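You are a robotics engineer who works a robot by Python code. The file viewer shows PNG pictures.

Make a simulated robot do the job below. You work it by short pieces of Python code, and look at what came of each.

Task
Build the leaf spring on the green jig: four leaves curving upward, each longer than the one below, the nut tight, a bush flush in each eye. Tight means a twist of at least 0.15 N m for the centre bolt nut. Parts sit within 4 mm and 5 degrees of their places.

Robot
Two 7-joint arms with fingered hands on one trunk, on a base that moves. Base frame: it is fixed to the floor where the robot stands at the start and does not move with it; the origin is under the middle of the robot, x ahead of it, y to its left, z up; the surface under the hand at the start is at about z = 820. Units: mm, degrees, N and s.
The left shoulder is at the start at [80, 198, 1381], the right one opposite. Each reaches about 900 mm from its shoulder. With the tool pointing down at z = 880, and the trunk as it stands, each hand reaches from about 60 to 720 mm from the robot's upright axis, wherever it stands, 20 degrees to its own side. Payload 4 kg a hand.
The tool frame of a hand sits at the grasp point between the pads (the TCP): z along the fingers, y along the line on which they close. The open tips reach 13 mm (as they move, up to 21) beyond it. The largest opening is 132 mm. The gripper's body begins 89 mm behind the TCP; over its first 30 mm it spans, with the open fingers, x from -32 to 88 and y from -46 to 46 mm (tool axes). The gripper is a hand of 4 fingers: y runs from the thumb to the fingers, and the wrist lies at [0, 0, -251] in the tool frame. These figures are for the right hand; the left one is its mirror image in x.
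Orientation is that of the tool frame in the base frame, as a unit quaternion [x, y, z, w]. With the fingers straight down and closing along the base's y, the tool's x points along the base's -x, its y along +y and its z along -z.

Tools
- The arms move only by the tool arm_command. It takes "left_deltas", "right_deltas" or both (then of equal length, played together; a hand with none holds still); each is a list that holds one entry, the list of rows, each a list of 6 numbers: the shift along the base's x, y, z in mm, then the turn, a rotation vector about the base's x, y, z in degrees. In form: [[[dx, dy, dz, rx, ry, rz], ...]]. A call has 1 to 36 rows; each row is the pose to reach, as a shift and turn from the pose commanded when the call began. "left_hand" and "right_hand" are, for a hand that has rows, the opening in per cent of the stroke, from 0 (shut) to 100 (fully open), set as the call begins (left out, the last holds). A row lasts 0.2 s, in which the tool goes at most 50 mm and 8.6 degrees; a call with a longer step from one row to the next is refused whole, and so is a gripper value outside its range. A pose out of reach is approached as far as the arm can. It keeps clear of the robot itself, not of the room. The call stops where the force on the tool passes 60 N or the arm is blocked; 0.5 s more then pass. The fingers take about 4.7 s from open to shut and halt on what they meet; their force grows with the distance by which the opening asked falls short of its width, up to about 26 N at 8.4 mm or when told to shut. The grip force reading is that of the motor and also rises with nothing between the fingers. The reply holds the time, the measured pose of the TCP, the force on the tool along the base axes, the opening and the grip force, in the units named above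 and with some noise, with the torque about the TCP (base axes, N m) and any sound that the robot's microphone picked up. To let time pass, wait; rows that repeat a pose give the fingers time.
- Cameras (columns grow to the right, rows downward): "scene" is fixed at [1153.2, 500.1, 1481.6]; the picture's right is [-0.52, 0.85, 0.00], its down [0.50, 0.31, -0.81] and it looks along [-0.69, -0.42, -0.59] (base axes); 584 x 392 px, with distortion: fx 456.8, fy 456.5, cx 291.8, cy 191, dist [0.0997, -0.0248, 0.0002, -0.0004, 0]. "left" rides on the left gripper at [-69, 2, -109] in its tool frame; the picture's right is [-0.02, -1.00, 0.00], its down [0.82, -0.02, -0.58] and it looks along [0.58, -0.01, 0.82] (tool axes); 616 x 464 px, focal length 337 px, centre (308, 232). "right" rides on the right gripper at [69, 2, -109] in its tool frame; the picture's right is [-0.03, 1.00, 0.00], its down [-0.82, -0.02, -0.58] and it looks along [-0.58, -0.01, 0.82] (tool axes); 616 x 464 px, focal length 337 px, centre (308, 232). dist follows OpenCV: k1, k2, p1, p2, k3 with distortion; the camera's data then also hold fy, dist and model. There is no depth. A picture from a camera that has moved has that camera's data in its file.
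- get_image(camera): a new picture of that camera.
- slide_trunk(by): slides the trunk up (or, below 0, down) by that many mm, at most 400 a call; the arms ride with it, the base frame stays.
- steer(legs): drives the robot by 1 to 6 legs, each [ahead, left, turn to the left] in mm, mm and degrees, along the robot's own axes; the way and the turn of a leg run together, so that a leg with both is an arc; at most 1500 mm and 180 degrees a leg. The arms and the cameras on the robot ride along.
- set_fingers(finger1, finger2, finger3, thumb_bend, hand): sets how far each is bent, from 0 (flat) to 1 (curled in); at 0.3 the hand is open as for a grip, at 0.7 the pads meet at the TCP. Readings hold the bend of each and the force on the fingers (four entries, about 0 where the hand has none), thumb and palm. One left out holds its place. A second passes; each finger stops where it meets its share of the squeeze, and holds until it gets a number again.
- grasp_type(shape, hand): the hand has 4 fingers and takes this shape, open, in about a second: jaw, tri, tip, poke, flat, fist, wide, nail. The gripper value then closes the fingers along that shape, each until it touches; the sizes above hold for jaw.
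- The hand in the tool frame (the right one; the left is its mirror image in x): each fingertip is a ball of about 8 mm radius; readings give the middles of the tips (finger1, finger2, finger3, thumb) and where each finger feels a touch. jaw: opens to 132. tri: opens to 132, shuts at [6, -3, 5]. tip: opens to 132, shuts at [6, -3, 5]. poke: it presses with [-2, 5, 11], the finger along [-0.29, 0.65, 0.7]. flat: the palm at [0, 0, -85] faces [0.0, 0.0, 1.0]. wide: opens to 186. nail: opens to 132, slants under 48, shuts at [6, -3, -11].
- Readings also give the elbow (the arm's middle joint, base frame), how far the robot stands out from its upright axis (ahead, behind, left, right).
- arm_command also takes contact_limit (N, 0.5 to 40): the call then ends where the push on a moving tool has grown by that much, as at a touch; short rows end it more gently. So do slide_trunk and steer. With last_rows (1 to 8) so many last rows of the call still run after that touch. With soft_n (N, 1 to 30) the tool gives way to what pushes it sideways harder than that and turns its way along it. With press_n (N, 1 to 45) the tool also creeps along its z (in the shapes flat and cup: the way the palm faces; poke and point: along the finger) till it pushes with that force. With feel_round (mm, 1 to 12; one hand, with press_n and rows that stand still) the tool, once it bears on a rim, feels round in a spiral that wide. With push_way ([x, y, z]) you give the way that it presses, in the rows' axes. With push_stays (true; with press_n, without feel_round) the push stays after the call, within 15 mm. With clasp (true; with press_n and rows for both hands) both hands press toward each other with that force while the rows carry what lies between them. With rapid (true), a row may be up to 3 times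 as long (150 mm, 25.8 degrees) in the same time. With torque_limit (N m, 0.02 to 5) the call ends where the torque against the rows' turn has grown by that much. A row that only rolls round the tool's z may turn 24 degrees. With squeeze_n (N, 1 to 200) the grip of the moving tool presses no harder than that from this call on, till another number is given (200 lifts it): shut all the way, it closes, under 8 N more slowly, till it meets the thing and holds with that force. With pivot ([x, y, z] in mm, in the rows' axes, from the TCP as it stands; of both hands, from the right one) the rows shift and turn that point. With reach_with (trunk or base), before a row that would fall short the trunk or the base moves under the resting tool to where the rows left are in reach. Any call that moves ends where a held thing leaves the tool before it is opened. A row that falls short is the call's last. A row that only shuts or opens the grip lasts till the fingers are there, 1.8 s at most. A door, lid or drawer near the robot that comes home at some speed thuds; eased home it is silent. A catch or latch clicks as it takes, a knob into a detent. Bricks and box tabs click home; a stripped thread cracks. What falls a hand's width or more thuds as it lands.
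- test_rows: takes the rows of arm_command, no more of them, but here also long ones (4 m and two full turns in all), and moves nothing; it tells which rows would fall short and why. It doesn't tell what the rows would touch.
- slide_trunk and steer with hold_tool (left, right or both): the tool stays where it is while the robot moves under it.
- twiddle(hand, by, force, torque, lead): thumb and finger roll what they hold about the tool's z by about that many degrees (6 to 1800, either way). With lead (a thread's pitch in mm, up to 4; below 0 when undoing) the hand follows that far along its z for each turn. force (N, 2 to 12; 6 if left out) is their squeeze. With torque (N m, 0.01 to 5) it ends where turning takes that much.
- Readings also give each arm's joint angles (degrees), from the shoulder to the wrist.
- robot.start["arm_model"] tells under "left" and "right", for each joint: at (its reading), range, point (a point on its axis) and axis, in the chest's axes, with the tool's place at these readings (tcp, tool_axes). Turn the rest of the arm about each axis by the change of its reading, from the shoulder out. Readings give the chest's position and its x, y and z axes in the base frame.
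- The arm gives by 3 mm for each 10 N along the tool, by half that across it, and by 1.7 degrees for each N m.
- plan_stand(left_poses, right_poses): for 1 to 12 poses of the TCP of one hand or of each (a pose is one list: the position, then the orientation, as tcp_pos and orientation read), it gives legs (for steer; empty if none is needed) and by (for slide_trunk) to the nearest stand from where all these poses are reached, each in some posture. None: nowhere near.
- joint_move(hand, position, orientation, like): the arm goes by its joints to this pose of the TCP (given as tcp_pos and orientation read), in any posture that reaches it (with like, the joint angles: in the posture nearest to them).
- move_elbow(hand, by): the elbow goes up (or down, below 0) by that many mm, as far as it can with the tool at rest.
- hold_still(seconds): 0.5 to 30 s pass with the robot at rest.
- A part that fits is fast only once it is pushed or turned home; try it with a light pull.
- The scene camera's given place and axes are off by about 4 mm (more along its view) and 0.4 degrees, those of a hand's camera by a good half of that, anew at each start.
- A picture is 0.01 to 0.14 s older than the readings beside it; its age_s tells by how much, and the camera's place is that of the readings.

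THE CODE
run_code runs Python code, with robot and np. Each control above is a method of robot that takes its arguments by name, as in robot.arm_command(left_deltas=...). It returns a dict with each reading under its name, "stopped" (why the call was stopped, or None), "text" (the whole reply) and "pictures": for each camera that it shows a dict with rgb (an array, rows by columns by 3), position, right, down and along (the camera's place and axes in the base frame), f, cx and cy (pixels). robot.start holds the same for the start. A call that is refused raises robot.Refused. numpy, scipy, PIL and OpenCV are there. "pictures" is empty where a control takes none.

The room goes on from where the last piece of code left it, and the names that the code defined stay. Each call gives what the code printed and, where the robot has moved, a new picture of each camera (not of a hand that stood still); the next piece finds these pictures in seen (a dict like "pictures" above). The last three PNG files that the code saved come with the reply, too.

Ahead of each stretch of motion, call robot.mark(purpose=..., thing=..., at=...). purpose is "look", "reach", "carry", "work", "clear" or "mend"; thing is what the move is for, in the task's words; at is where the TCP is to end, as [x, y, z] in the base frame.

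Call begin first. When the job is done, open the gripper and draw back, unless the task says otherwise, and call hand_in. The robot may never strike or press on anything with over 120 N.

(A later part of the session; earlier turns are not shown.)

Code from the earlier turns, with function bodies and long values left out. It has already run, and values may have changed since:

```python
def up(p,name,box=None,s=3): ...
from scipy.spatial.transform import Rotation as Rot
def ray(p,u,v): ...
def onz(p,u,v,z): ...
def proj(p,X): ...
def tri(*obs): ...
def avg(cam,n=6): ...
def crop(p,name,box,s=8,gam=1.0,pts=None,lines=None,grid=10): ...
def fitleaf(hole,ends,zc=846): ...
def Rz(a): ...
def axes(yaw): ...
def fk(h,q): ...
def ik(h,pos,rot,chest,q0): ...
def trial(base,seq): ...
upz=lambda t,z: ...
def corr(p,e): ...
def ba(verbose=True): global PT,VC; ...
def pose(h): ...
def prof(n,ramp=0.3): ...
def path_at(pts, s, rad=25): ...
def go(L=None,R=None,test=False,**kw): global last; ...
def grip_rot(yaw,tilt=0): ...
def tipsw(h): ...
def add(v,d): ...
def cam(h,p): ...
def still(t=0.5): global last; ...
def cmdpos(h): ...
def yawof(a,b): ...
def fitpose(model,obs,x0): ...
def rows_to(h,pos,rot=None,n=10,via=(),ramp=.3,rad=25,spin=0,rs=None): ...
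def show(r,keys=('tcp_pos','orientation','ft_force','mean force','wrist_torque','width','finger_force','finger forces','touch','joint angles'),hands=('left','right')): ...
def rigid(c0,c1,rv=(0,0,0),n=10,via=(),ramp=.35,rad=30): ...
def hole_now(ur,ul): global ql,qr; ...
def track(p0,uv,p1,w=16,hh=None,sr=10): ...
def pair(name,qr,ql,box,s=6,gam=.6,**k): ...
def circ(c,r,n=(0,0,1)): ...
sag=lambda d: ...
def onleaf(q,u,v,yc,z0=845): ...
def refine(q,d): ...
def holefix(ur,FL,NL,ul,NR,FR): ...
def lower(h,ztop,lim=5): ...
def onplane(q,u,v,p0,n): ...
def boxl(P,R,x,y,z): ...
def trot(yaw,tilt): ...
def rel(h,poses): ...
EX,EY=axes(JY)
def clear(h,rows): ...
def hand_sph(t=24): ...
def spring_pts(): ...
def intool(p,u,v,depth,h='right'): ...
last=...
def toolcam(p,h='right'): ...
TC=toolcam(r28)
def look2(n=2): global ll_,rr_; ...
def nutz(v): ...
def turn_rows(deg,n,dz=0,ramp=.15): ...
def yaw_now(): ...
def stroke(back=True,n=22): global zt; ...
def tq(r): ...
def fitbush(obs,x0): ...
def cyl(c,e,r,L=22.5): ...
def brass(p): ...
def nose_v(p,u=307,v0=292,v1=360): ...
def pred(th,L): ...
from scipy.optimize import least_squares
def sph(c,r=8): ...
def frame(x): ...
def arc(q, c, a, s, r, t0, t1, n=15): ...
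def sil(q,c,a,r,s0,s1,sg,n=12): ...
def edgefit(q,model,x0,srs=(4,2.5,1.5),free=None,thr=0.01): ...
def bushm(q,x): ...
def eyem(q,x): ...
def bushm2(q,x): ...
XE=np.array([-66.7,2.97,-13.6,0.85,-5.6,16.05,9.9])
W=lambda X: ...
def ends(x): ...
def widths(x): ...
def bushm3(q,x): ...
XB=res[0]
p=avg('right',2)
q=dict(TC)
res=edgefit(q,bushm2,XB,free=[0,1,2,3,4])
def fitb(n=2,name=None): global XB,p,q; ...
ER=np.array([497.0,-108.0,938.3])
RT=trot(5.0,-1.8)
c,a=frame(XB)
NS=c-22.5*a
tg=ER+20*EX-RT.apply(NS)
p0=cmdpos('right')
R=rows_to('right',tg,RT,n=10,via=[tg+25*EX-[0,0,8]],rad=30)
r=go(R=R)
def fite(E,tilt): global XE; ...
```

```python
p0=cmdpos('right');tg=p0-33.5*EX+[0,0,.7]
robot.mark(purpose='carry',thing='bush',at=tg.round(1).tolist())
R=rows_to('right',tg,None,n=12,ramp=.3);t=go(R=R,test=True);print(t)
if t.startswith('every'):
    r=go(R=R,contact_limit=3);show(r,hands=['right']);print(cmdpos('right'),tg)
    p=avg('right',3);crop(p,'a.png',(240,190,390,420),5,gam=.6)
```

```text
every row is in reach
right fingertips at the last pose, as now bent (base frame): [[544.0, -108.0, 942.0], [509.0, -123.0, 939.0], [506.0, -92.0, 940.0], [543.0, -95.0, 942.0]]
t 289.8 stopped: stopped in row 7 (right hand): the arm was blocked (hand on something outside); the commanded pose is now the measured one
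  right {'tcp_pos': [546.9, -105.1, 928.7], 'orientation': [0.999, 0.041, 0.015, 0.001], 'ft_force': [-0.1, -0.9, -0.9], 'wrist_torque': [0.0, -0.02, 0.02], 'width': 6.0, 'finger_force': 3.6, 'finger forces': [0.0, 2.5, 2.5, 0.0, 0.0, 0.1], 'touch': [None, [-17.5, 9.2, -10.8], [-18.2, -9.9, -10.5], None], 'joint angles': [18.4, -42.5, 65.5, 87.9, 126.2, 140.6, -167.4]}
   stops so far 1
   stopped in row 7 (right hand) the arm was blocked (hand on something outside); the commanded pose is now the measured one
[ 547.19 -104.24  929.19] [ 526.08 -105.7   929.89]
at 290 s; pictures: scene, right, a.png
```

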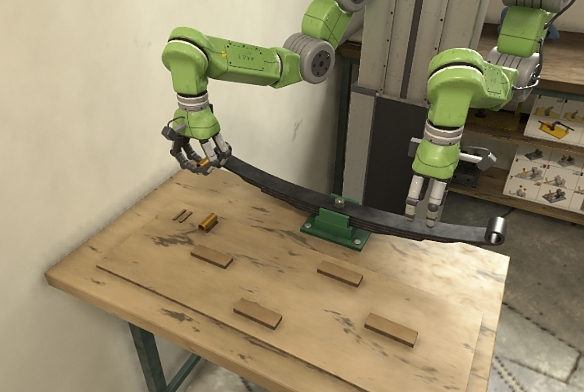

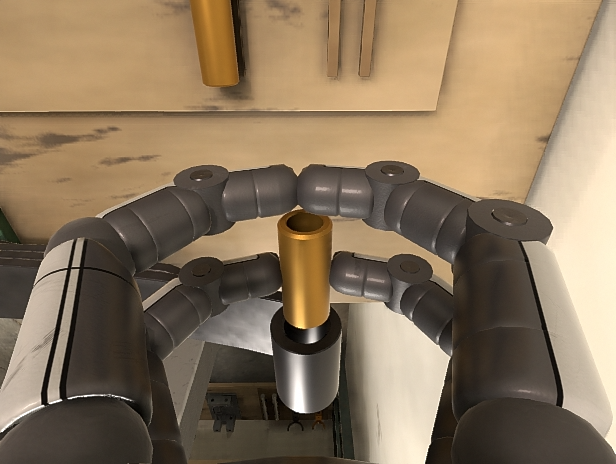

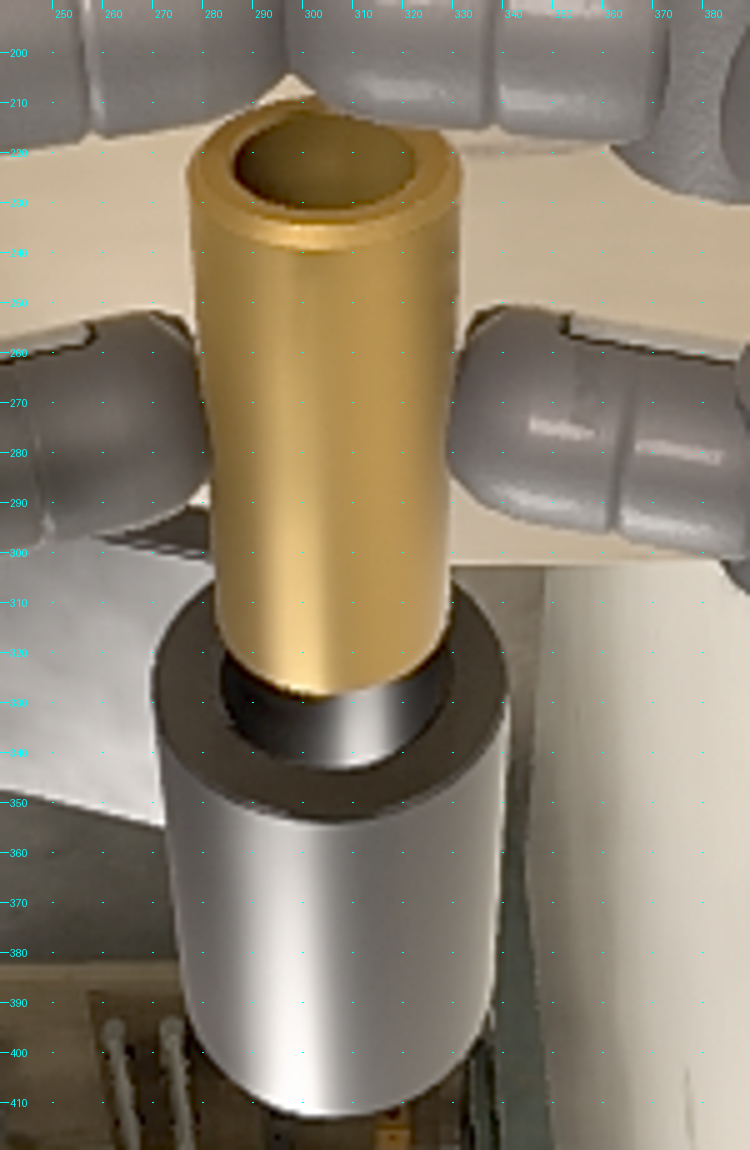

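```python
print(last['text'])
am=robot.start['arm_model']['right'];print(am)
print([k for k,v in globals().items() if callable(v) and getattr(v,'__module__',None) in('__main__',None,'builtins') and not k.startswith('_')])
s=avg('scene',4);crop(s,'a.png',(130,0,400,220),4.5,gam=.8)
```

```text
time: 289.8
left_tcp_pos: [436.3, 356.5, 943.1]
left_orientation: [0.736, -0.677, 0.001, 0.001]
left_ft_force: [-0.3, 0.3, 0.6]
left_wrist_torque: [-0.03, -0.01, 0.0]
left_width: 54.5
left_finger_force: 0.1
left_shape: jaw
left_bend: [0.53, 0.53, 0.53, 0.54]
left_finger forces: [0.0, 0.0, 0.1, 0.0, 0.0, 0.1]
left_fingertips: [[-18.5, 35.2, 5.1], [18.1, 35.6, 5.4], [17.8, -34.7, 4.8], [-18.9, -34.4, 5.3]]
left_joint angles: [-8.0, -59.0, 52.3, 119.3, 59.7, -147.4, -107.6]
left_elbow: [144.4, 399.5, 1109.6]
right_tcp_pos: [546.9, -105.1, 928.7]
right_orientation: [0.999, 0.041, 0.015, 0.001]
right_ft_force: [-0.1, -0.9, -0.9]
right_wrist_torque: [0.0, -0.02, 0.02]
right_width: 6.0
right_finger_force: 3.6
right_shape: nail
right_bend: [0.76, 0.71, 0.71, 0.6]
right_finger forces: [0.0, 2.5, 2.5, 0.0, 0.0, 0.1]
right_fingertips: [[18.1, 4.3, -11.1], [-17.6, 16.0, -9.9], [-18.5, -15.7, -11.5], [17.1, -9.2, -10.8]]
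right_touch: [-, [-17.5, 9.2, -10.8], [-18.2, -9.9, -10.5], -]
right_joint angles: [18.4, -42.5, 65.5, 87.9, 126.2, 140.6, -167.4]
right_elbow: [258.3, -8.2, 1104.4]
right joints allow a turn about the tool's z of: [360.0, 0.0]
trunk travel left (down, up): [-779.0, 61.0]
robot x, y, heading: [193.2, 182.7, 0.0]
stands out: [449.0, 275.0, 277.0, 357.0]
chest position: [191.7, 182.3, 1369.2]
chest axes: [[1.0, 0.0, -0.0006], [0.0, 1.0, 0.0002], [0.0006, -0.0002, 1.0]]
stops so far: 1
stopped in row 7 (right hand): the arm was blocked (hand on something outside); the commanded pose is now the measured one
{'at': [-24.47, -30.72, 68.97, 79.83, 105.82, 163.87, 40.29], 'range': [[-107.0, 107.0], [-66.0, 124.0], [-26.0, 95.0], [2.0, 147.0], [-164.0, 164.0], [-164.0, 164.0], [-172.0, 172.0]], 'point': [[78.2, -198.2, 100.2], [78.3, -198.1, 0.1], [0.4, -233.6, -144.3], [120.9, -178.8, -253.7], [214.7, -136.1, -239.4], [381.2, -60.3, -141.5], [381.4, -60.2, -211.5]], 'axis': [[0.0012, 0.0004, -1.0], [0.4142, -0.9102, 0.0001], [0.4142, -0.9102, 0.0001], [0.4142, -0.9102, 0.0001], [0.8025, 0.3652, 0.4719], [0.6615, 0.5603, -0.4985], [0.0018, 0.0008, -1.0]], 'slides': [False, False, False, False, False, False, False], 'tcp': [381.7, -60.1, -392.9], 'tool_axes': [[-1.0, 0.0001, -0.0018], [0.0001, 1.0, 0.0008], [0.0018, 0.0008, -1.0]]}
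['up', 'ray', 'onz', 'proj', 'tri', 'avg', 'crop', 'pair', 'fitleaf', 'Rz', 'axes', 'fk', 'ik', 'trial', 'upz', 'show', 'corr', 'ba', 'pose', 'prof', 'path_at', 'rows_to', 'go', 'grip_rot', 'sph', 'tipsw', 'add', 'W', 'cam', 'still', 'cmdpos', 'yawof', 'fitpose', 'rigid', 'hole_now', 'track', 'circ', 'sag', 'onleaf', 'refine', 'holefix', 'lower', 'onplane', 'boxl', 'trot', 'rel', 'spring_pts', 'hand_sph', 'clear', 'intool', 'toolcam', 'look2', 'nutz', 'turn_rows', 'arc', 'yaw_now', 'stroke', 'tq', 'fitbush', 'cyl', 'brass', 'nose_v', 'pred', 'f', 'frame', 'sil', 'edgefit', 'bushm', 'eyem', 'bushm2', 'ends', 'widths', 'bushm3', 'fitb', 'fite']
at 293 s; pictures: a.png
```

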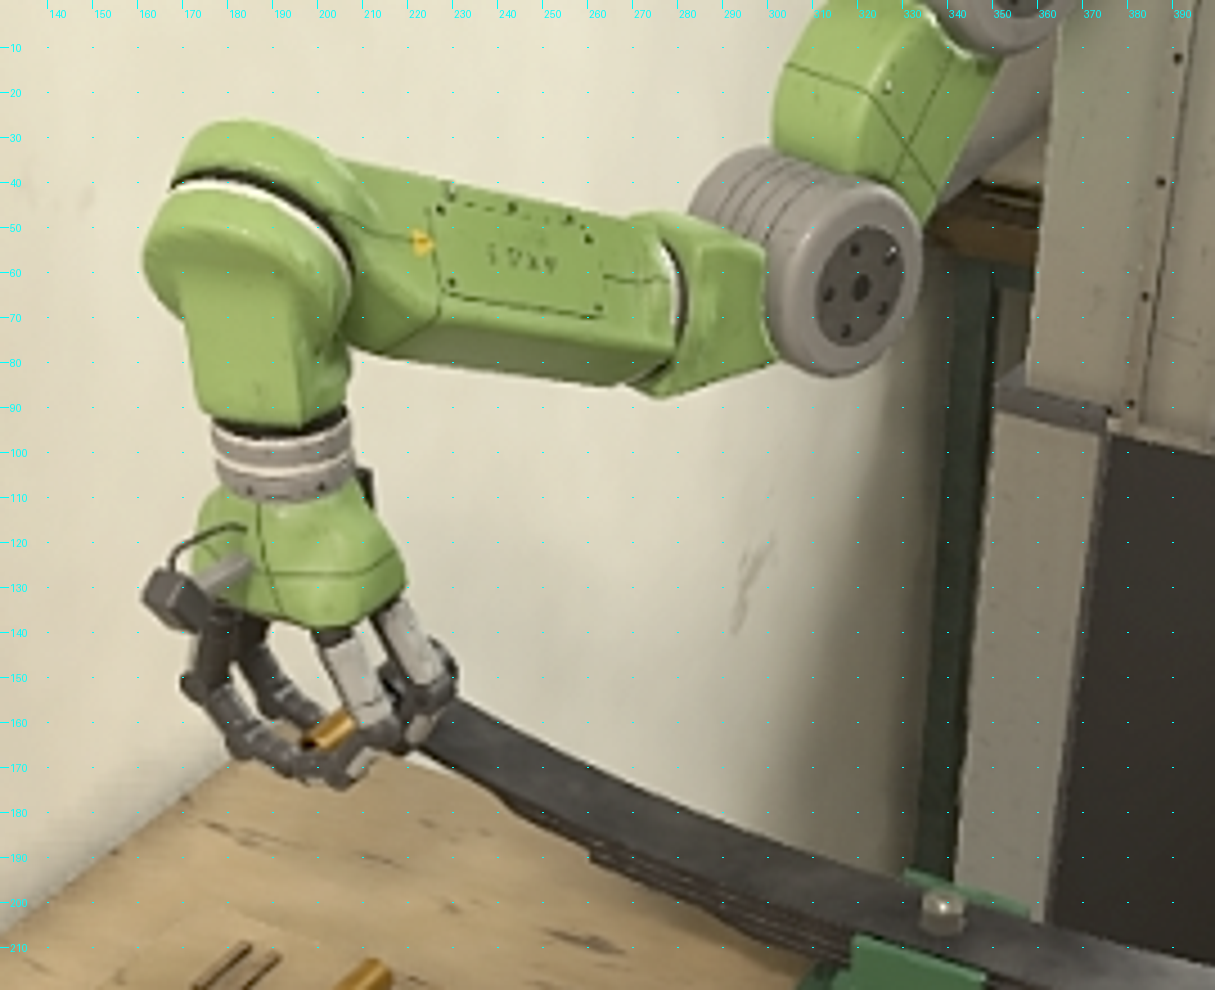

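```python
def fk2(h,qd):
    m=robot.start['arm_model'][h];T=Rot.identity();t=np.zeros(3);P=[]
    for a0,pt,ax,qq in zip(m['at'],m['point'],m['axis'],qd):
        pt=np.array(pt);P.append(T.apply(pt)+t);Rj=Rot.from_rotvec(np.array(ax)/np.linalg.norm(ax)*np.radians(qq-a0))
        t=t+T.apply(pt-Rj.apply(pt));T=T*Rj
    return T.apply(m['tcp'])+t,T*Rot.from_matrix(np.array(m['tool_axes']).T),np.array(P)
ch=np.array(last['chest position']);q0=np.array(last['right_joint angles']);print(fk2('right',q0)[0]+ch,fk2('right',q0)[1].as_quat())
def ik2(h,pos,R_,q0,ch,q3):
    def f(y):
        qq=np.r_[y[:2],q3,y[2:]];p_,Rr_,_=fk2(h,qq);return np.r_[p_+ch-pos,(Rr_*R_.inv()).as_rotvec(degrees=True)*3]
    r_=least_squares(f,np.r_[q0[:2],q0[3:]]);qq=np.r_[r_.x[:2],q3,r_.x[2:]];return qq.round(0),round(float(np.abs(r_.fun).max()),1),(fk2(h,qq)[2][3]+ch).round()
for dz in (0,50):
    for q3 in (30,45,55,65,80):
        print(dz,ik2('right',np.array([518,-106,929.5]),RT,q0,ch+[0,0,dz],q3))
```

```text
[ 547.18 -104.92  929.3 ] [-1.   -0.04 -0.02 -0.  ]
0 (array([  21.,  -25.,   30.,  117.,   97.,  173., -199.]), 0.0, array([ 249.,   -7., 1053.]))
0 (array([  21.,  -35.,   45.,  107.,  114.,  156., -182.]), 0.0, array([ 241.,   -5., 1073.]))
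0 (array([  21.,  -41.,   55.,  101.,  121.,  148., -175.]), 0.0, array([ 236.,   -3., 1089.]))
0 (array([  21.,  -48.,   65.,   94.,  127.,  140., -170.]), 0.0, array([ 231.,   -1., 1107.]))
0 (array([  21.,  -58.,   80.,   83.,  134.,  129., -162.]), 0.0, array([ 226.,    1., 1139.]))
50 (array([  21.,  -29.,   30.,  110.,  126.,  141., -170.]), 0.0, array([ 232.,   -1., 1105.]))
50 (array([  21.,  -38.,   45.,  100.,  131.,  134., -165.]), 0.0, array([ 228.,    0., 1124.]))
50 (array([  21.,  -44.,   55.,   93.,  135.,  129., -162.]), 0.0, array([ 225.,    1., 1140.]))
50 (array([  21.,  -50.,   65.,   86.,  138.,  123., -158.]), 0.0, array([ 224.,    2., 1158.]))
50 (array([  21.,  -59.,   80.,   74.,  143.,  115., -154.]), 0.0, array([ 223.,    2., 1189.]))
at 293 s; pictures: none, as the robot has not moved
```

```python
robot.mark(purpose='carry',thing='bush',at=[526,-105.7,929.9])
last=robot.slide_trunk(by=55,hold_tool='right');show(last,hands=['right']);print(last['chest position'])
fitb(5)
def eyem(q,x):
    c,a=frame(x);Ro,Ri=x[5],x[6]
    o=[arc(q,c,a,0,Ro,-115,115,30),arc(q,c,a,0,Ri+1,-40,40,12),arc(q,c,a,-45,Ro,-70,70,20)]
    for sg in(1,-1): o+=[sil(q,c,a,Ro,-42,-3,sg)]
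    return o
off,gap=fite(ER,-1.8)
crop(q,'a.png',(240,200,390,455),4.5,gam=.6,lines=bushm2(q,XB)+eyem(q,XE))
```

```text
t 294.4 stopped: None
  right {'tcp_pos': [546.6, -105.0, 928.2], 'orientation': [0.999, 0.041, 0.015, 0.001], 'ft_force': [0.7, 0.3, -0.5], 'wrist_torque': [0.04, 0.04, 0.02], 'width': 6.0, 'finger_force': 3.1, 'finger forces': [0.0, 2.5, 2.5, 0.0, 0.0, 0.0], 'touch': [None, [-17.8, 9.0, -11.2], [-18.4, -9.7, -10.6], None], 'joint angles': [18.4, -40.3, 58.8, 85.7, 134.6, 128.4, -159.1]}
   stops so far 1
[191.4, 184.0, 1416.8]
bush (array([-20.46,   0.01,  -9.18,   0.76,  -3.16,   6.67]), 0.19, 100, 104) nose [-42.92  -0.29 -10.42]
eye (array([-50.84,  -0.62,  -9.99,   0.5 ,  -1.45,  16.05,   9.9 ]), 0.2, 86, 86) [ 496.19 -107.78  937.66]
gap 7.910013794231224 off (tool) [-0.01 -0.25  0.63]
at 295 s; pictures: scene, left, a.png
```

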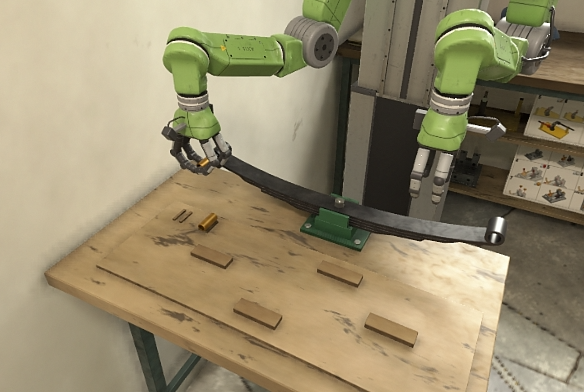

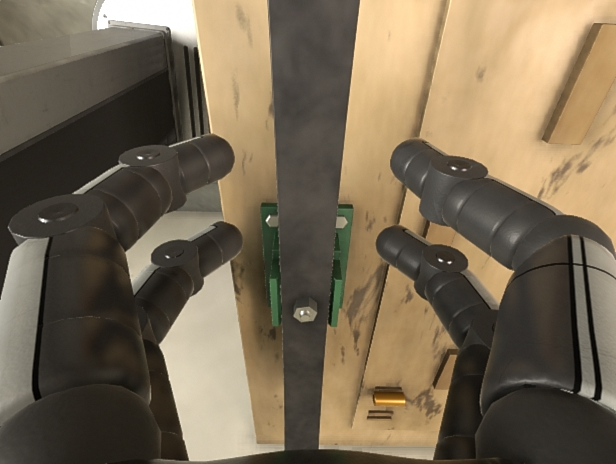

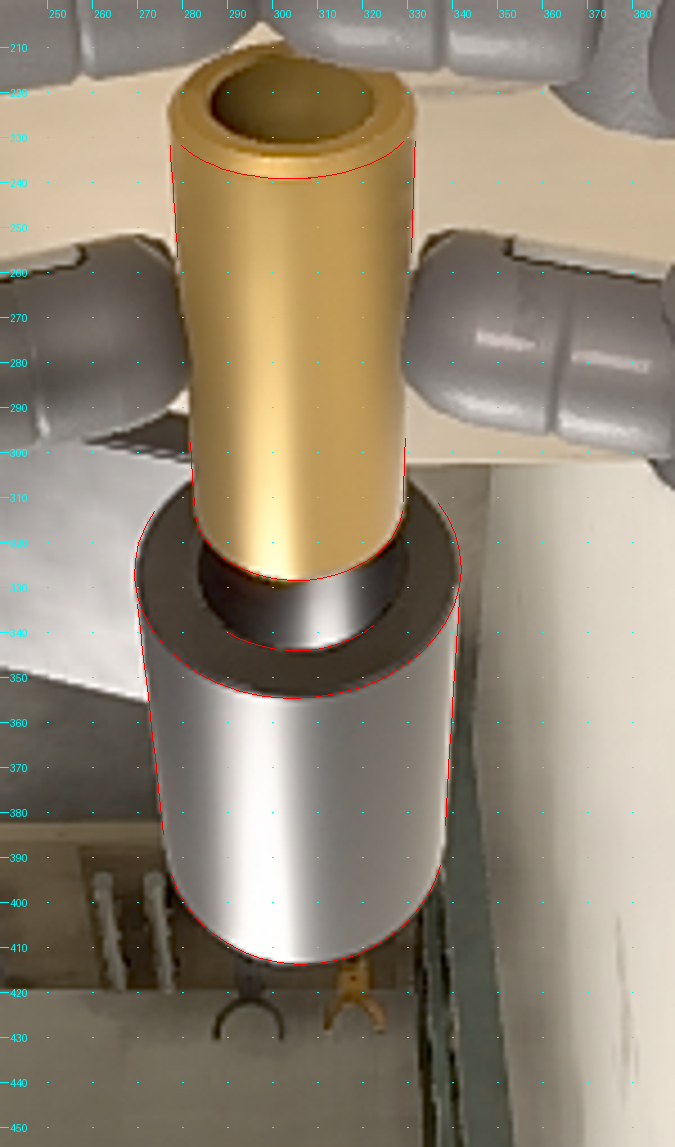

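```python
p0=cmdpos('right');tg=p0-22.5*EX+0.2*EY
R=rows_to('right',tg,None,n=10,ramp=.3)
r=go(R=R,contact_limit=3);show(r,hands=['right']);print(cmdpos('right'),tg)
p=avg('right',3);crop(p,'a.png',(240,190,390,420),5,gam=.6)
```

```text
t 300.4 stopped: stopped in row 9 (right hand): the arm was blocked (hand on something outside); the commanded pose is now the measured one
  right {'tcp_pos': [529.6, -105.5, 928.5], 'orientation': [0.999, 0.041, 0.015, 0.001], 'ft_force': [0.0, 0.1, -1.1], 'wrist_torque': [0.0, -0.04, 0.02], 'width': 6.2, 'finger_force': 3.0, 'finger forces': [0.0, 2.4, 2.4, 0.0, 0.1, 0.0], 'touch': [None, [-18.8, 9.5, -9.7], [-18.0, -10.2, -10.3], None], 'joint angles': [19.8, -42.7, 57.2, 90.5, 133.7, 129.9, -161.4]}
   stops so far 2
   stopped in row 9 (right hand) the arm was blocked (hand on something outside); the commanded pose is now the measured one
[ 529.14 -104.98  928.93] [ 524.75 -105.86  929.19]
at 301 s; pictures: scene, right, a.png
```

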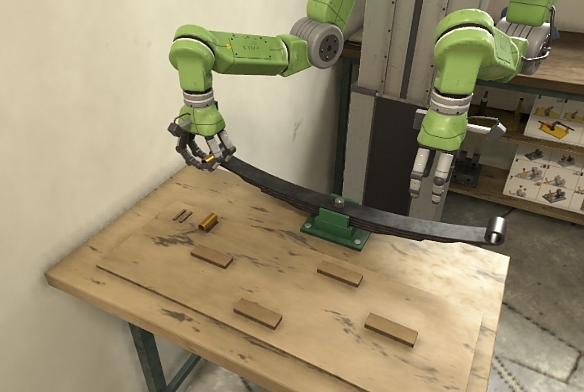

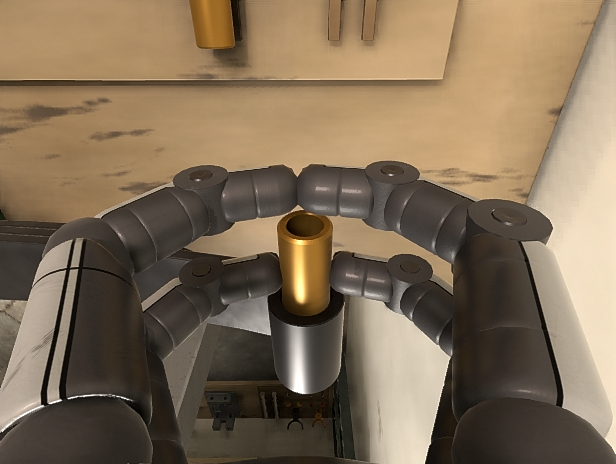

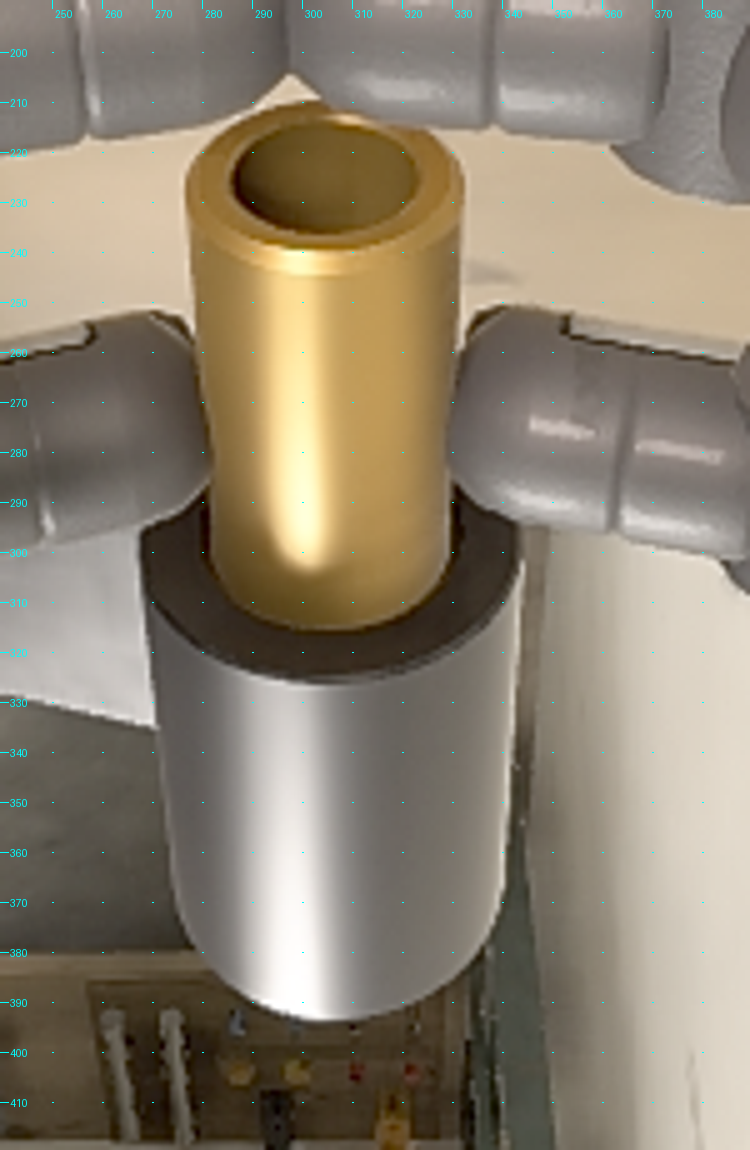

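```python
p0=cmdpos('right');tg=p0-6*EX
r=go(R=rows_to('right',tg,None,n=3,ramp=.3));show(r,hands=['right']);print(cmdpos('right'),tg)
p=avg('right',3);q=dict(TC);q['rgb']=p['rgb']
def eyem2(q,x):
    c,a=frame(x);Ro,Ri=x[5],x[6]
    o=[arc(q,c,a,0,Ro,-70,70,30),arc(q,c,a,-45,Ro,-70,70,20)]
    for sg in(1,-1): o+=[sil(q,c,a,Ro,-42,-8,sg)]
    return o
eyem1=eyem;eyem=eyem2
off,gap=fite(ER,-1.8)
crop(q,'a.png',(240,190,390,420),5,gam=.6)
```

```text
t 304.6 stopped: stopped in row 2 (right hand): the arm was blocked (hand on something outside); the commanded pose is now the measured one
  right {'tcp_pos': [529.4, -105.4, 928.3], 'orientation': [0.999, 0.043, 0.015, -0.001], 'ft_force': [-0.1, 0.6, -1.0], 'wrist_torque': [0.02, 0.0, -0.01], 'width': 6.2, 'finger_force': 2.3, 'finger forces': [0.0, 2.3, 2.3, 0.0, 0.0, 0.0], 'touch': [None, [-17.5, 9.5, -9.9], [-17.9, -10.2, -10.0], None], 'joint angles': [19.8, -42.7, 57.2, 90.5, 133.7, 129.8, -161.4]}
   stops so far 3
   stopped in row 2 (right hand) the arm was blocked (hand on something outside); the commanded pose is now the measured one
[ 528.94 -104.99  928.73] [ 523.16 -105.47  929.03]
eye (array([-32.66,  -0.1 , -10.65,   0.53,  -0.98,  16.05,   9.9 ]), 0.12, 70, 74) [ 496.09 -107.73  938.39]
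gap -10.254962842065517 off (tool) [ 0.01  0.1  -0.4 ]
at 306 s; pictures: scene, a.png
```

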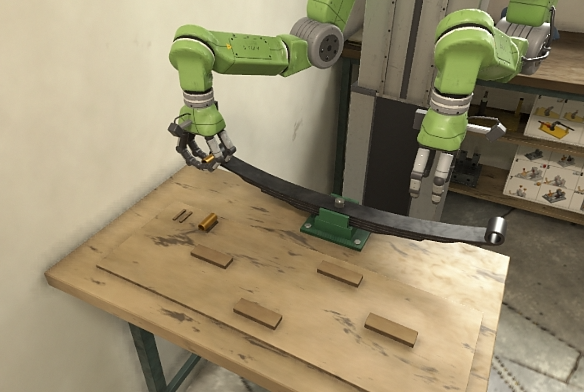

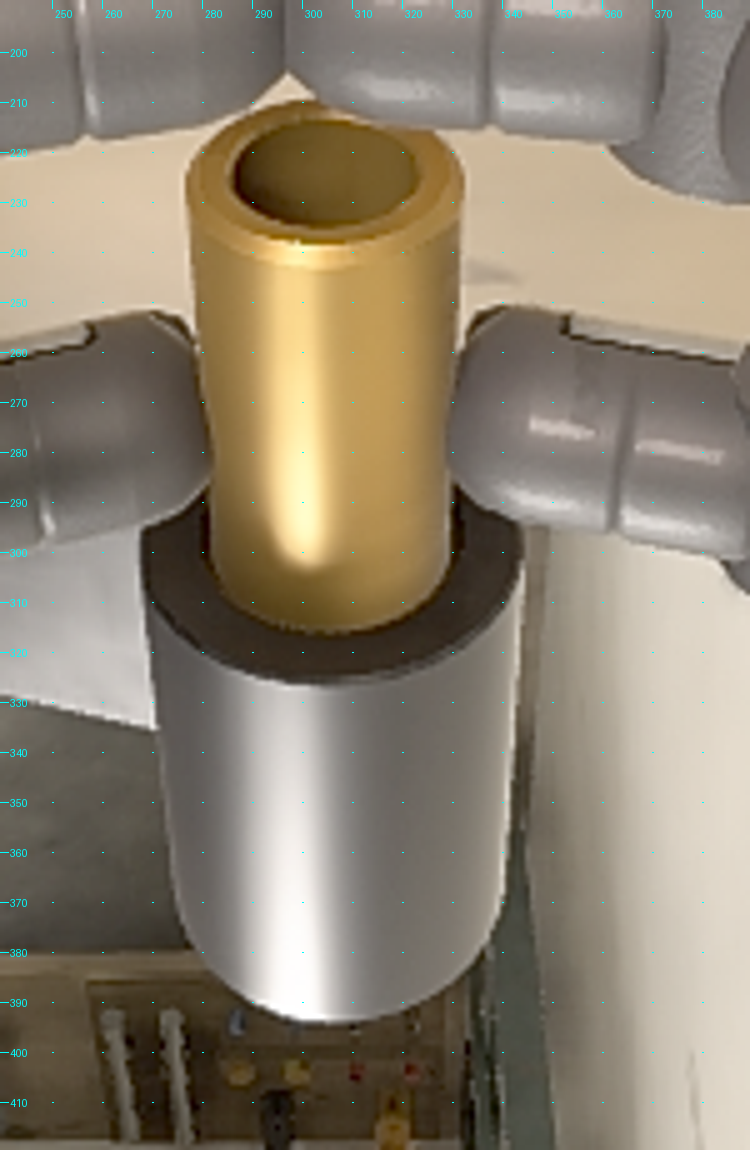

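```python
last=robot.move_elbow(hand='right',by=-20);show(last,hands=['right']);print(last['right_elbow'],last['chest position'])
if last['right_joint angles'][1]>-40:
    p0=cmdpos('right');tg=p0-5.8*EX;tg[2]=929.0
    r=go(R=rows_to('right',tg,None,n=3,ramp=.3));show(r,hands=['right']);print(cmdpos('right'),tg)
p=avg('right',3);q=dict(TC);q['rgb']=p['rgb']
off,gap=fite(ER,-1.8)
crop(q,'a.png',(240,190,390,420),5,gam=.6)
```

```text
t 306.8 stopped: None
  right {'tcp_pos': [529.4, -105.4, 928.4], 'orientation': [0.999, 0.043, 0.015, -0.001], 'ft_force': [-0.3, 0.5, -0.1], 'wrist_torque': [0.01, -0.01, -0.01], 'width': 5.5, 'finger_force': 3.1, 'finger forces': [0.0, 2.4, 2.4, 0.1, 0.0, 0.0], 'touch': [None, [-18.1, 9.3, -10.1], [-17.7, -9.8, -9.3], None], 'joint angles': [19.9, -42.7, 57.2, 90.5, 133.7, 129.8, -161.4]}
   stops so far 3
[233.1, -2.6, 1133.8] [191.1, 182.7, 1412.6]
eye (array([-32.56,  -0.09, -10.71,   0.54,  -0.95,  16.05,   9.9 ]), 0.11, 70, 74) [ 496.28 -107.92  938.36]
gap -10.358100414079857 off (tool) [ 0.01  0.1  -0.46]
at 307 s; pictures: scene, a.png
```

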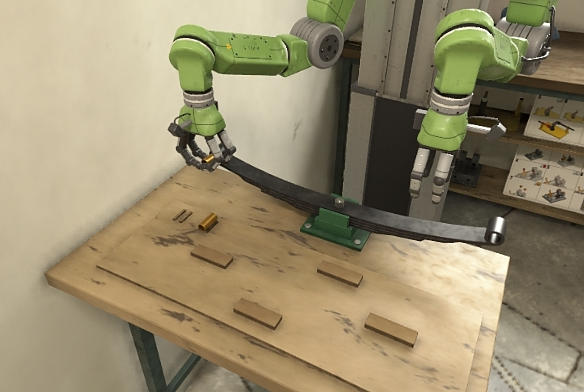

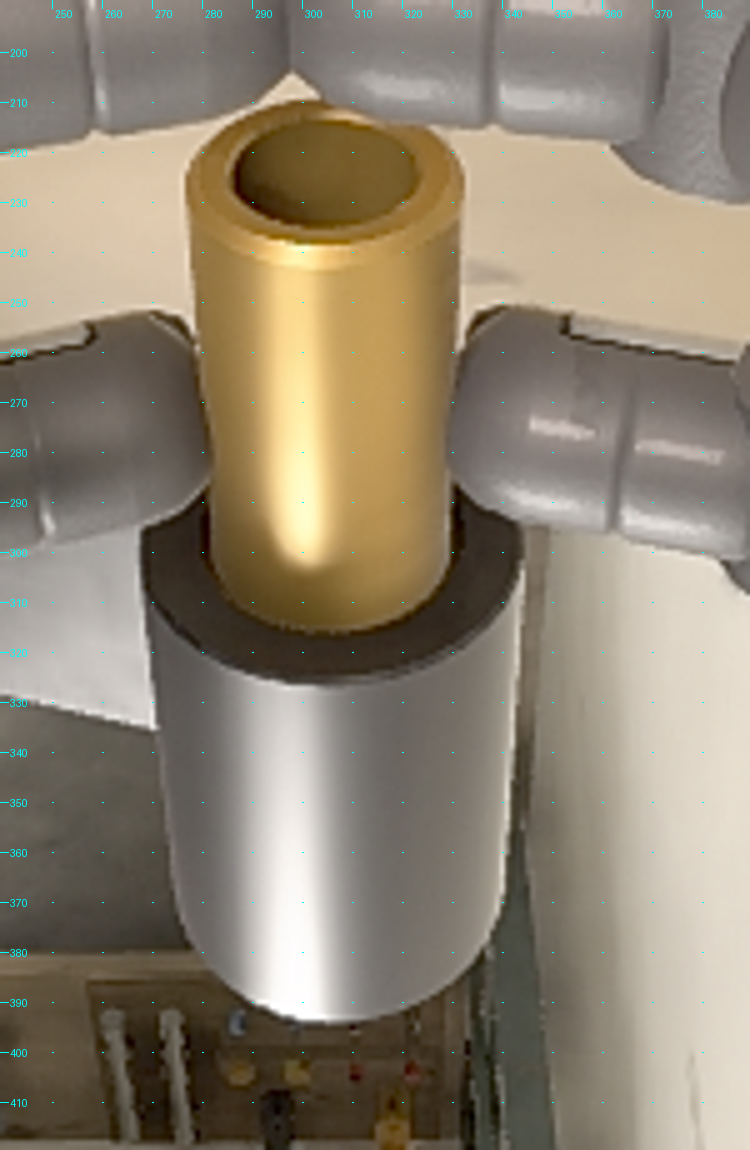

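```python
print(last['text'][-700:])
for row in ([-6,0,0,0,0,0],[-40,0,0,0,0,0],[-100,0,0,0,0,0],[-6,0,0,0,8,0]):
    print(row,go(R=[row],test=True))
s=avg('scene',4);crop(s,'a.png',(260,0,460,130),6,gam=.8)
```

```text
ue: [0.01, -0.01, -0.01]
right_width: 5.5
right_finger_force: 3.1
right_shape: nail
right_bend: [0.76, 0.71, 0.71, 0.6]
right_finger forces: [0.0, 2.4, 2.4, 0.1, 0.0, 0.0]
right_fingertips: [[18.1, 4.3, -11.1], [-17.6, 16.0, -9.9], [-18.5, -15.7, -11.5], [17.8, -9.3, -11.4]]
right_touch: [-, [-18.1, 9.3, -10.1], [-17.7, -9.8, -9.3], -]
right_joint angles: [19.9, -42.7, 57.2, 90.5, 133.7, 129.8, -161.4]
right_elbow: [233.1, -2.6, 1133.8]
trunk travel left (down, up): [-822.0, 18.0]
robot x, y, heading: [193.2, 182.7, 0.0]
stands out: [431.0, 275.0, 277.0, 358.0]
chest position: [191.1, 182.7, 1412.6]
chest axes: [[1.0, 0.0, -0.0003], [0.0, 1.0, 0.0001], [0.0003, -0.0001, 1.0]]
stops so far: 3
[-6, 0, 0, 0, 0, 0] every row is in reach
right fingertips at the last pose, as now bent (base frame): [[541.0, -108.0, 940.0], [506.0, -122.0, 938.0], [503.0, -91.0, 939.0], [540.0, -95.0, 940.0]]
[-40, 0, 0, 0, 0, 0] every row is in reach
right fingertips at the last pose, as now bent (base frame): [[507.0, -108.0, 940.0], [472.0, -122.0, 938.0], [469.0, -91.0, 939.0], [506.0, -95.0, 940.0]]
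[-100, 0, 0, 0, 0, 0] right hand would fall short: row 1 (row 1: the arm would meet the robot's body; short by 36.0 mm and 0.0 degrees; the last pose is in reach with the trunk moved by -50.0 mm; with reach_with the robot looks for a place from which the rows are in reach)
right fingertips at the last pose, as now bent (base frame): [[447.0, -108.0, 940.0], [412.0, -122.0, 938.0], [409.0, -91.0, 939.0], [446.0, -95.0, 940.0]]
[-6, 0, 0, 0, 8, 0] every row is in reach
right fingertips at the last pose, as now bent (base frame): [[542.0, -108.0, 938.0], [508.0, -122.0, 941.0], [505.0, -91.0, 942.0], [541.0, -95.0, 938.0]]
at 307 s; pictures: scene, a.png
```

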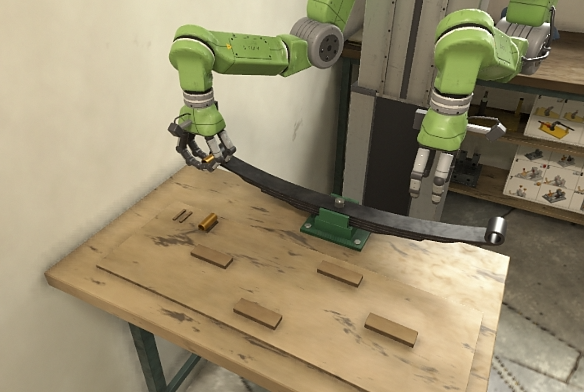

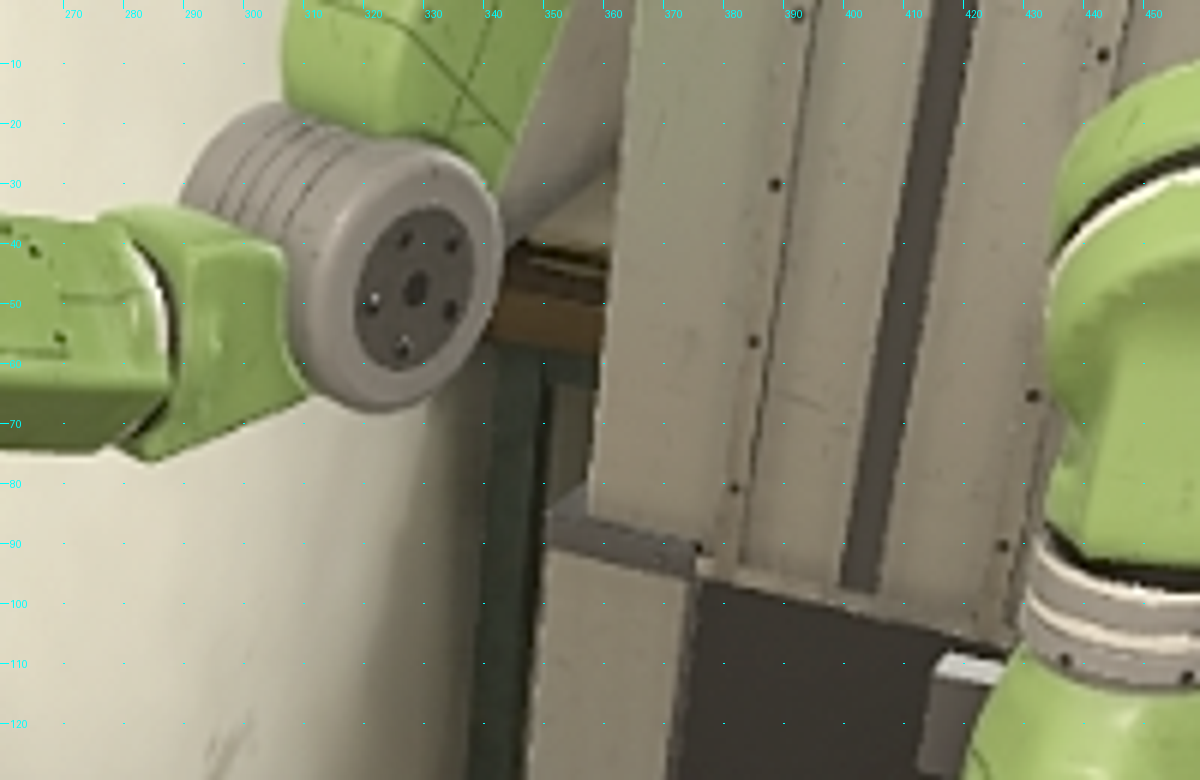

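```python
last=robot.steer(legs=[[-70,0,0]],hold_tool='right');show(last,hands=['right']);print(last['robot x, y, heading'],last['chest position'])
p=avg('right',3);q=dict(TC);q['rgb']=p['rgb']
off,gap=fite(ER,-1.8)
crop(q,'a.png',(240,190,390,420),5,gam=.6)
```

```text
t 308.7 stopped: None
  right {'tcp_pos': [529.2, -106.2, 928.0], 'orientation': [0.999, 0.042, 0.014, 0.001], 'ft_force': [0.1, 0.4, -1.0], 'wrist_torque': [0.03, -0.04, 0.0], 'width': 6.0, 'finger_force': 2.6, 'finger forces': [0.1, 2.5, 2.3, 0.0, 0.0, 0.0], 'touch': [None, [-17.8, 9.4, -10.3], [-17.4, -10.2, -10.6], None], 'joint angles': [15.8, -28.3, 56.0, 77.9, 132.9, 130.9, -158.1]}
   stops so far 3
[119.9, 181.2, -0.1] [120.6, 181.2, 1412.1]
eye (array([-31.81,   0.03,  -9.88,   0.49,  -0.9 ,  16.05,   9.9 ]), 0.11, 69, 74) [ 497.59 -107.92  937.47]
gap -11.117294955726774 off (tool) [-0.01  0.22  0.37]
at 309 s; pictures: scene, left, a.png
```

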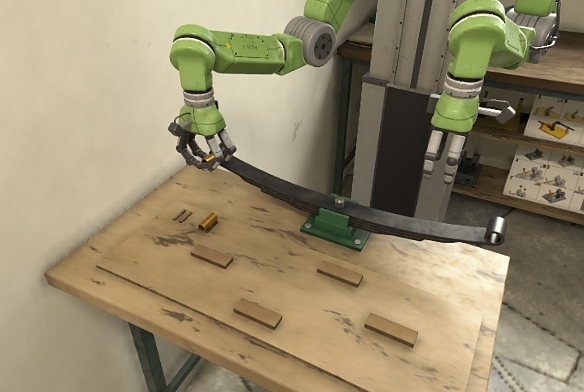

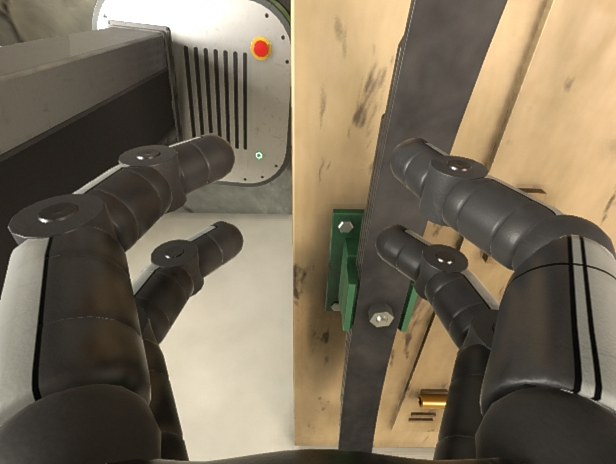

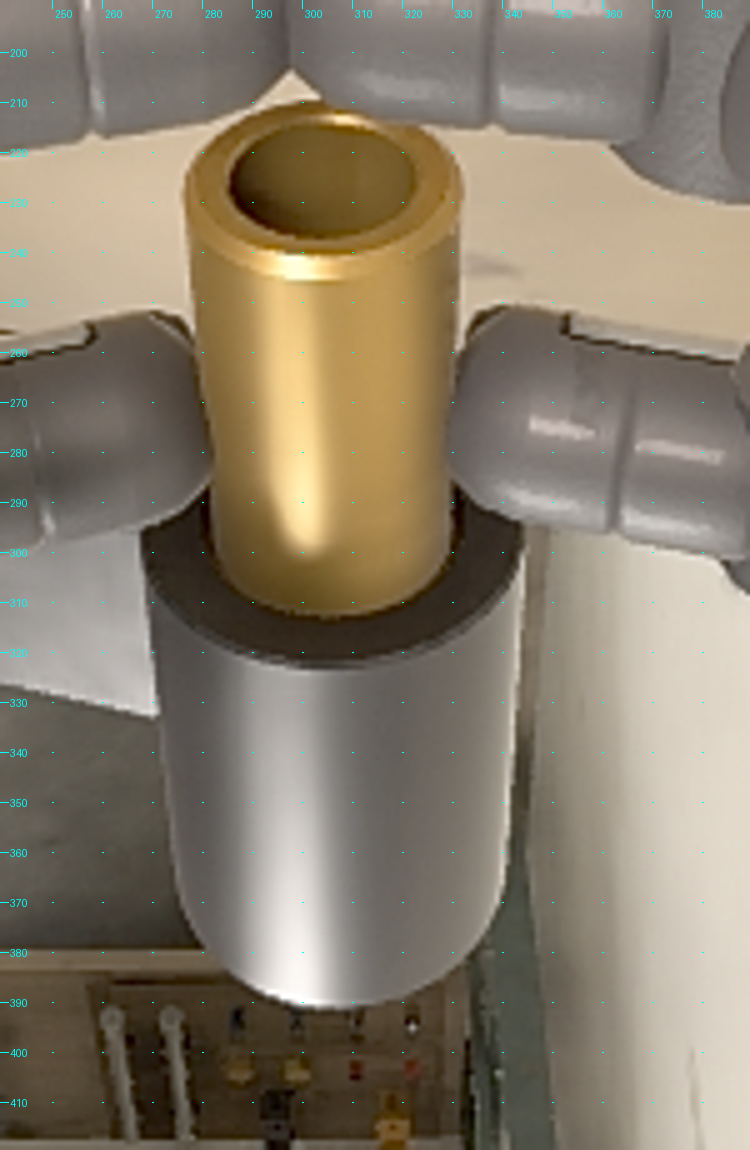

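```python
p0=cmdpos('right');tg=p0-6*EX+[0,0,-.4]
r=go(R=rows_to('right',tg,None,n=3,ramp=.3));show(r,hands=['right']);print(cmdpos('right'),tg)
p=avg('right',2);q=dict(TC);q['rgb']=p['rgb']
off,gap=fite(ER,-1.8)
crop(q,'a.png',(240,190,390,420),4,gam=.6)
if gap<-14 and not r['stopped']:
    r=go(R=[[0]*6],right_hand=20);show(r,hands=['right'])
    p=avg('right',3);q=dict(TC);q['rgb']=p['rgb'];crop(q,'b.png',(240,190,390,420),4,gam=.6)
```

```text
t 309.7 stopped: None
  right {'tcp_pos': [525.8, -105.7, 926.9], 'orientation': [0.999, 0.042, 0.014, 0.001], 'ft_force': [-0.4, -0.1, -0.8], 'wrist_torque': [0.0, -0.03, 0.0], 'width': 6.0, 'finger_force': 2.7, 'finger forces': [0.1, 2.5, 2.4, 0.1, 0.0, 0.0], 'touch': [None, [-17.6, 9.1, -10.2], [-18.2, -9.9, -10.1], None], 'joint angles': [16.1, -29.5, 56.0, 79.0, 133.1, 130.6, -158.2]}
   stops so far 3
[ 523.56 -105.78  928.08] [ 523.58 -105.71  928.08]
eye (array([-26.98,  -0.13, -11.24,   0.18,  -1.67,  16.05,   9.9 ]), 0.2, 70, 74) [ 496.35 -107.9   938.56]
gap -15.907361381134244 off (tool) [ 0.04  0.11 -1.28]
t 310.9 stopped: None
  right {'tcp_pos': [525.8, -105.7, 927.3], 'orientation': [0.999, 0.042, 0.014, 0.001], 'ft_force': [0.5, 0.4, 0.0], 'mean force': [0.15, -0.12, -0.35], 'wrist_torque': [-0.01, -0.01, 0.02], 'width': 26.4, 'finger_force': 0.0, 'finger forces': [0.0, 0.0, 0.0, 0.0, 0.1, 0.0], 'joint angles': [16.1, -29.5, 56.1, 78.9, 133.0, 130.7, -158.3]}
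   stops so far 3
at 311 s; pictures: scene, right, a.png, b.png
```

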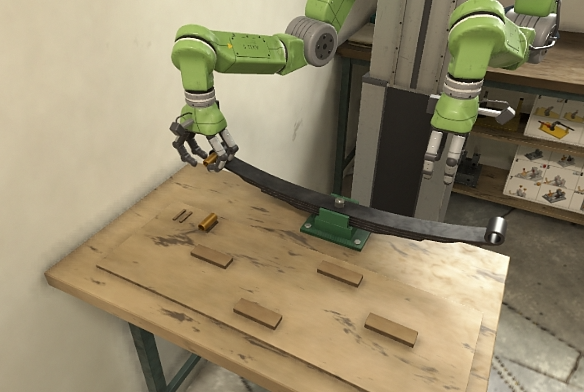

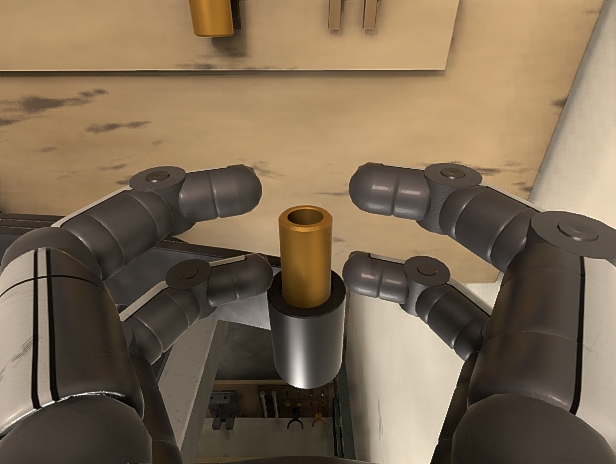

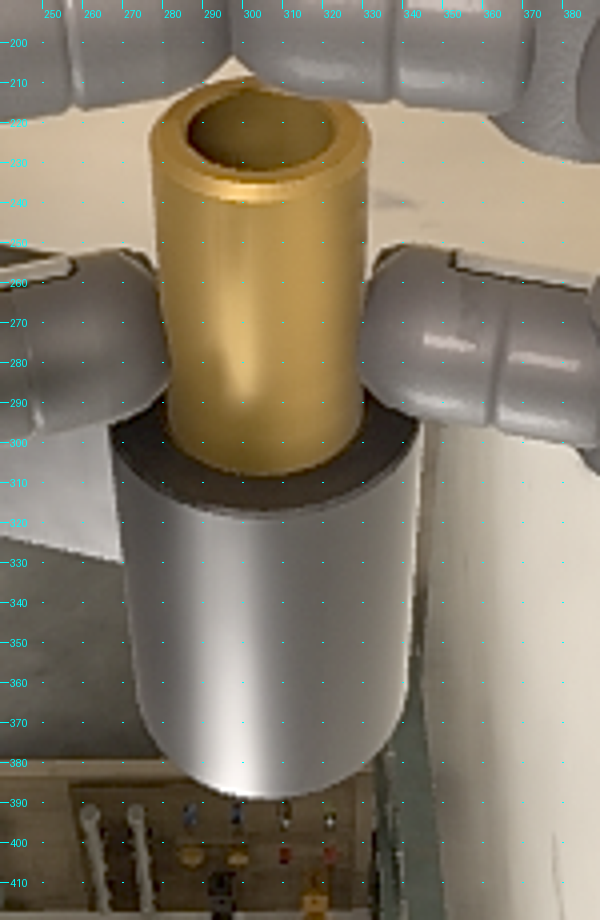

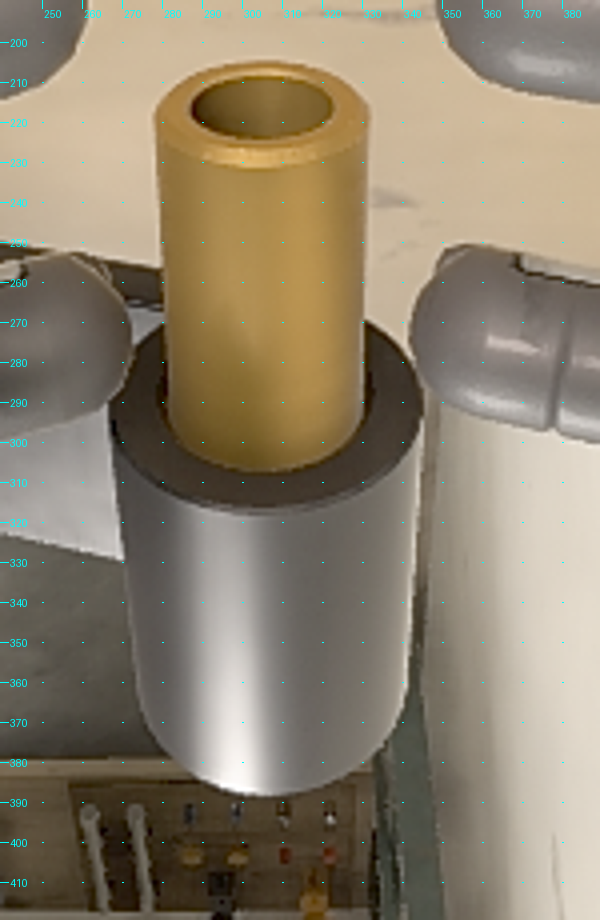

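```python
p_old=p;p=avg('right',2);tr=track(p_old,(305,220),p,w=24,hh=12,sr=6);print(tr)
if abs(tr[0][1]-220)<0.7:
    p0=cmdpos('right');tg=p0+36*EX+[0,0,-1.0]
    robot.mark(purpose='reach',thing='end of the bush',at=tg.round(1).tolist())
    r=go(R=rows_to('right',tg,None,n=4,ramp=.3));show(r,hands=['right'])
    r=go(R=[[0]*6],right_hand=0);show(r,hands=['right']);print(r['right_fingertips'])
    p=avg('right',3)
q=dict(TC);q['rgb']=p['rgb'];off,gap=fite(ER,-1.8);crop(q,'a.png',(240,230,390,440),5,gam=.6)
```

```text
((np.float64(304.9989189032931), np.float64(219.99551138142124)), np.float32(0.99971527))
t 312.8 stopped: None
  right {'tcp_pos': [558.4, -103.1, 926.2], 'orientation': [0.999, 0.042, 0.014, 0.001], 'ft_force': [0.0, 0.8, -0.2], 'wrist_torque': [0.03, -0.01, 0.02], 'width': 26.4, 'finger_force': 0.0, 'finger forces': [0.0, 0.1, 0.0, 0.0, 0.0, 0.0], 'joint angles': [14.1, -22.0, 53.9, 73.1, 133.6, 129.7, -155.7]}
   stops so far 3
t 314.4 stopped: None
  right {'tcp_pos': [558.4, -104.3, 926.8], 'orientation': [0.999, 0.042, 0.014, 0.001], 'ft_force': [-0.1, -0.5, 0.0], 'mean force': [-0.14, -0.06, 0.07], 'wrist_torque': [-0.02, 0.01, 0.02], 'width': 0.1, 'finger_force': 2.7, 'finger forces': [0.0, 0.0, 0.1, 0.0, 0.0, 0.0], 'joint angles': [14.2, -22.0, 54.0, 73.1, 133.5, 129.8, -155.9]}
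   stops so far 3
[[17.9, 4.7, -9.5], [-18.2, 5.9, -9.8], [-18.1, -6.2, -9.4], [18.0, -8.8, -9.9]]
eye (array([-60.97,  -0.58, -13.73,   0.53,  -1.  ,  16.05,   9.9 ]), 0.11, 69, 74) [ 498.44 -107.98  939.69]
gap 18.108003553040312 off (tool) [ 0.05 -0.12 -3.  ]
at 314 s; pictures: scene, right, a.png
```

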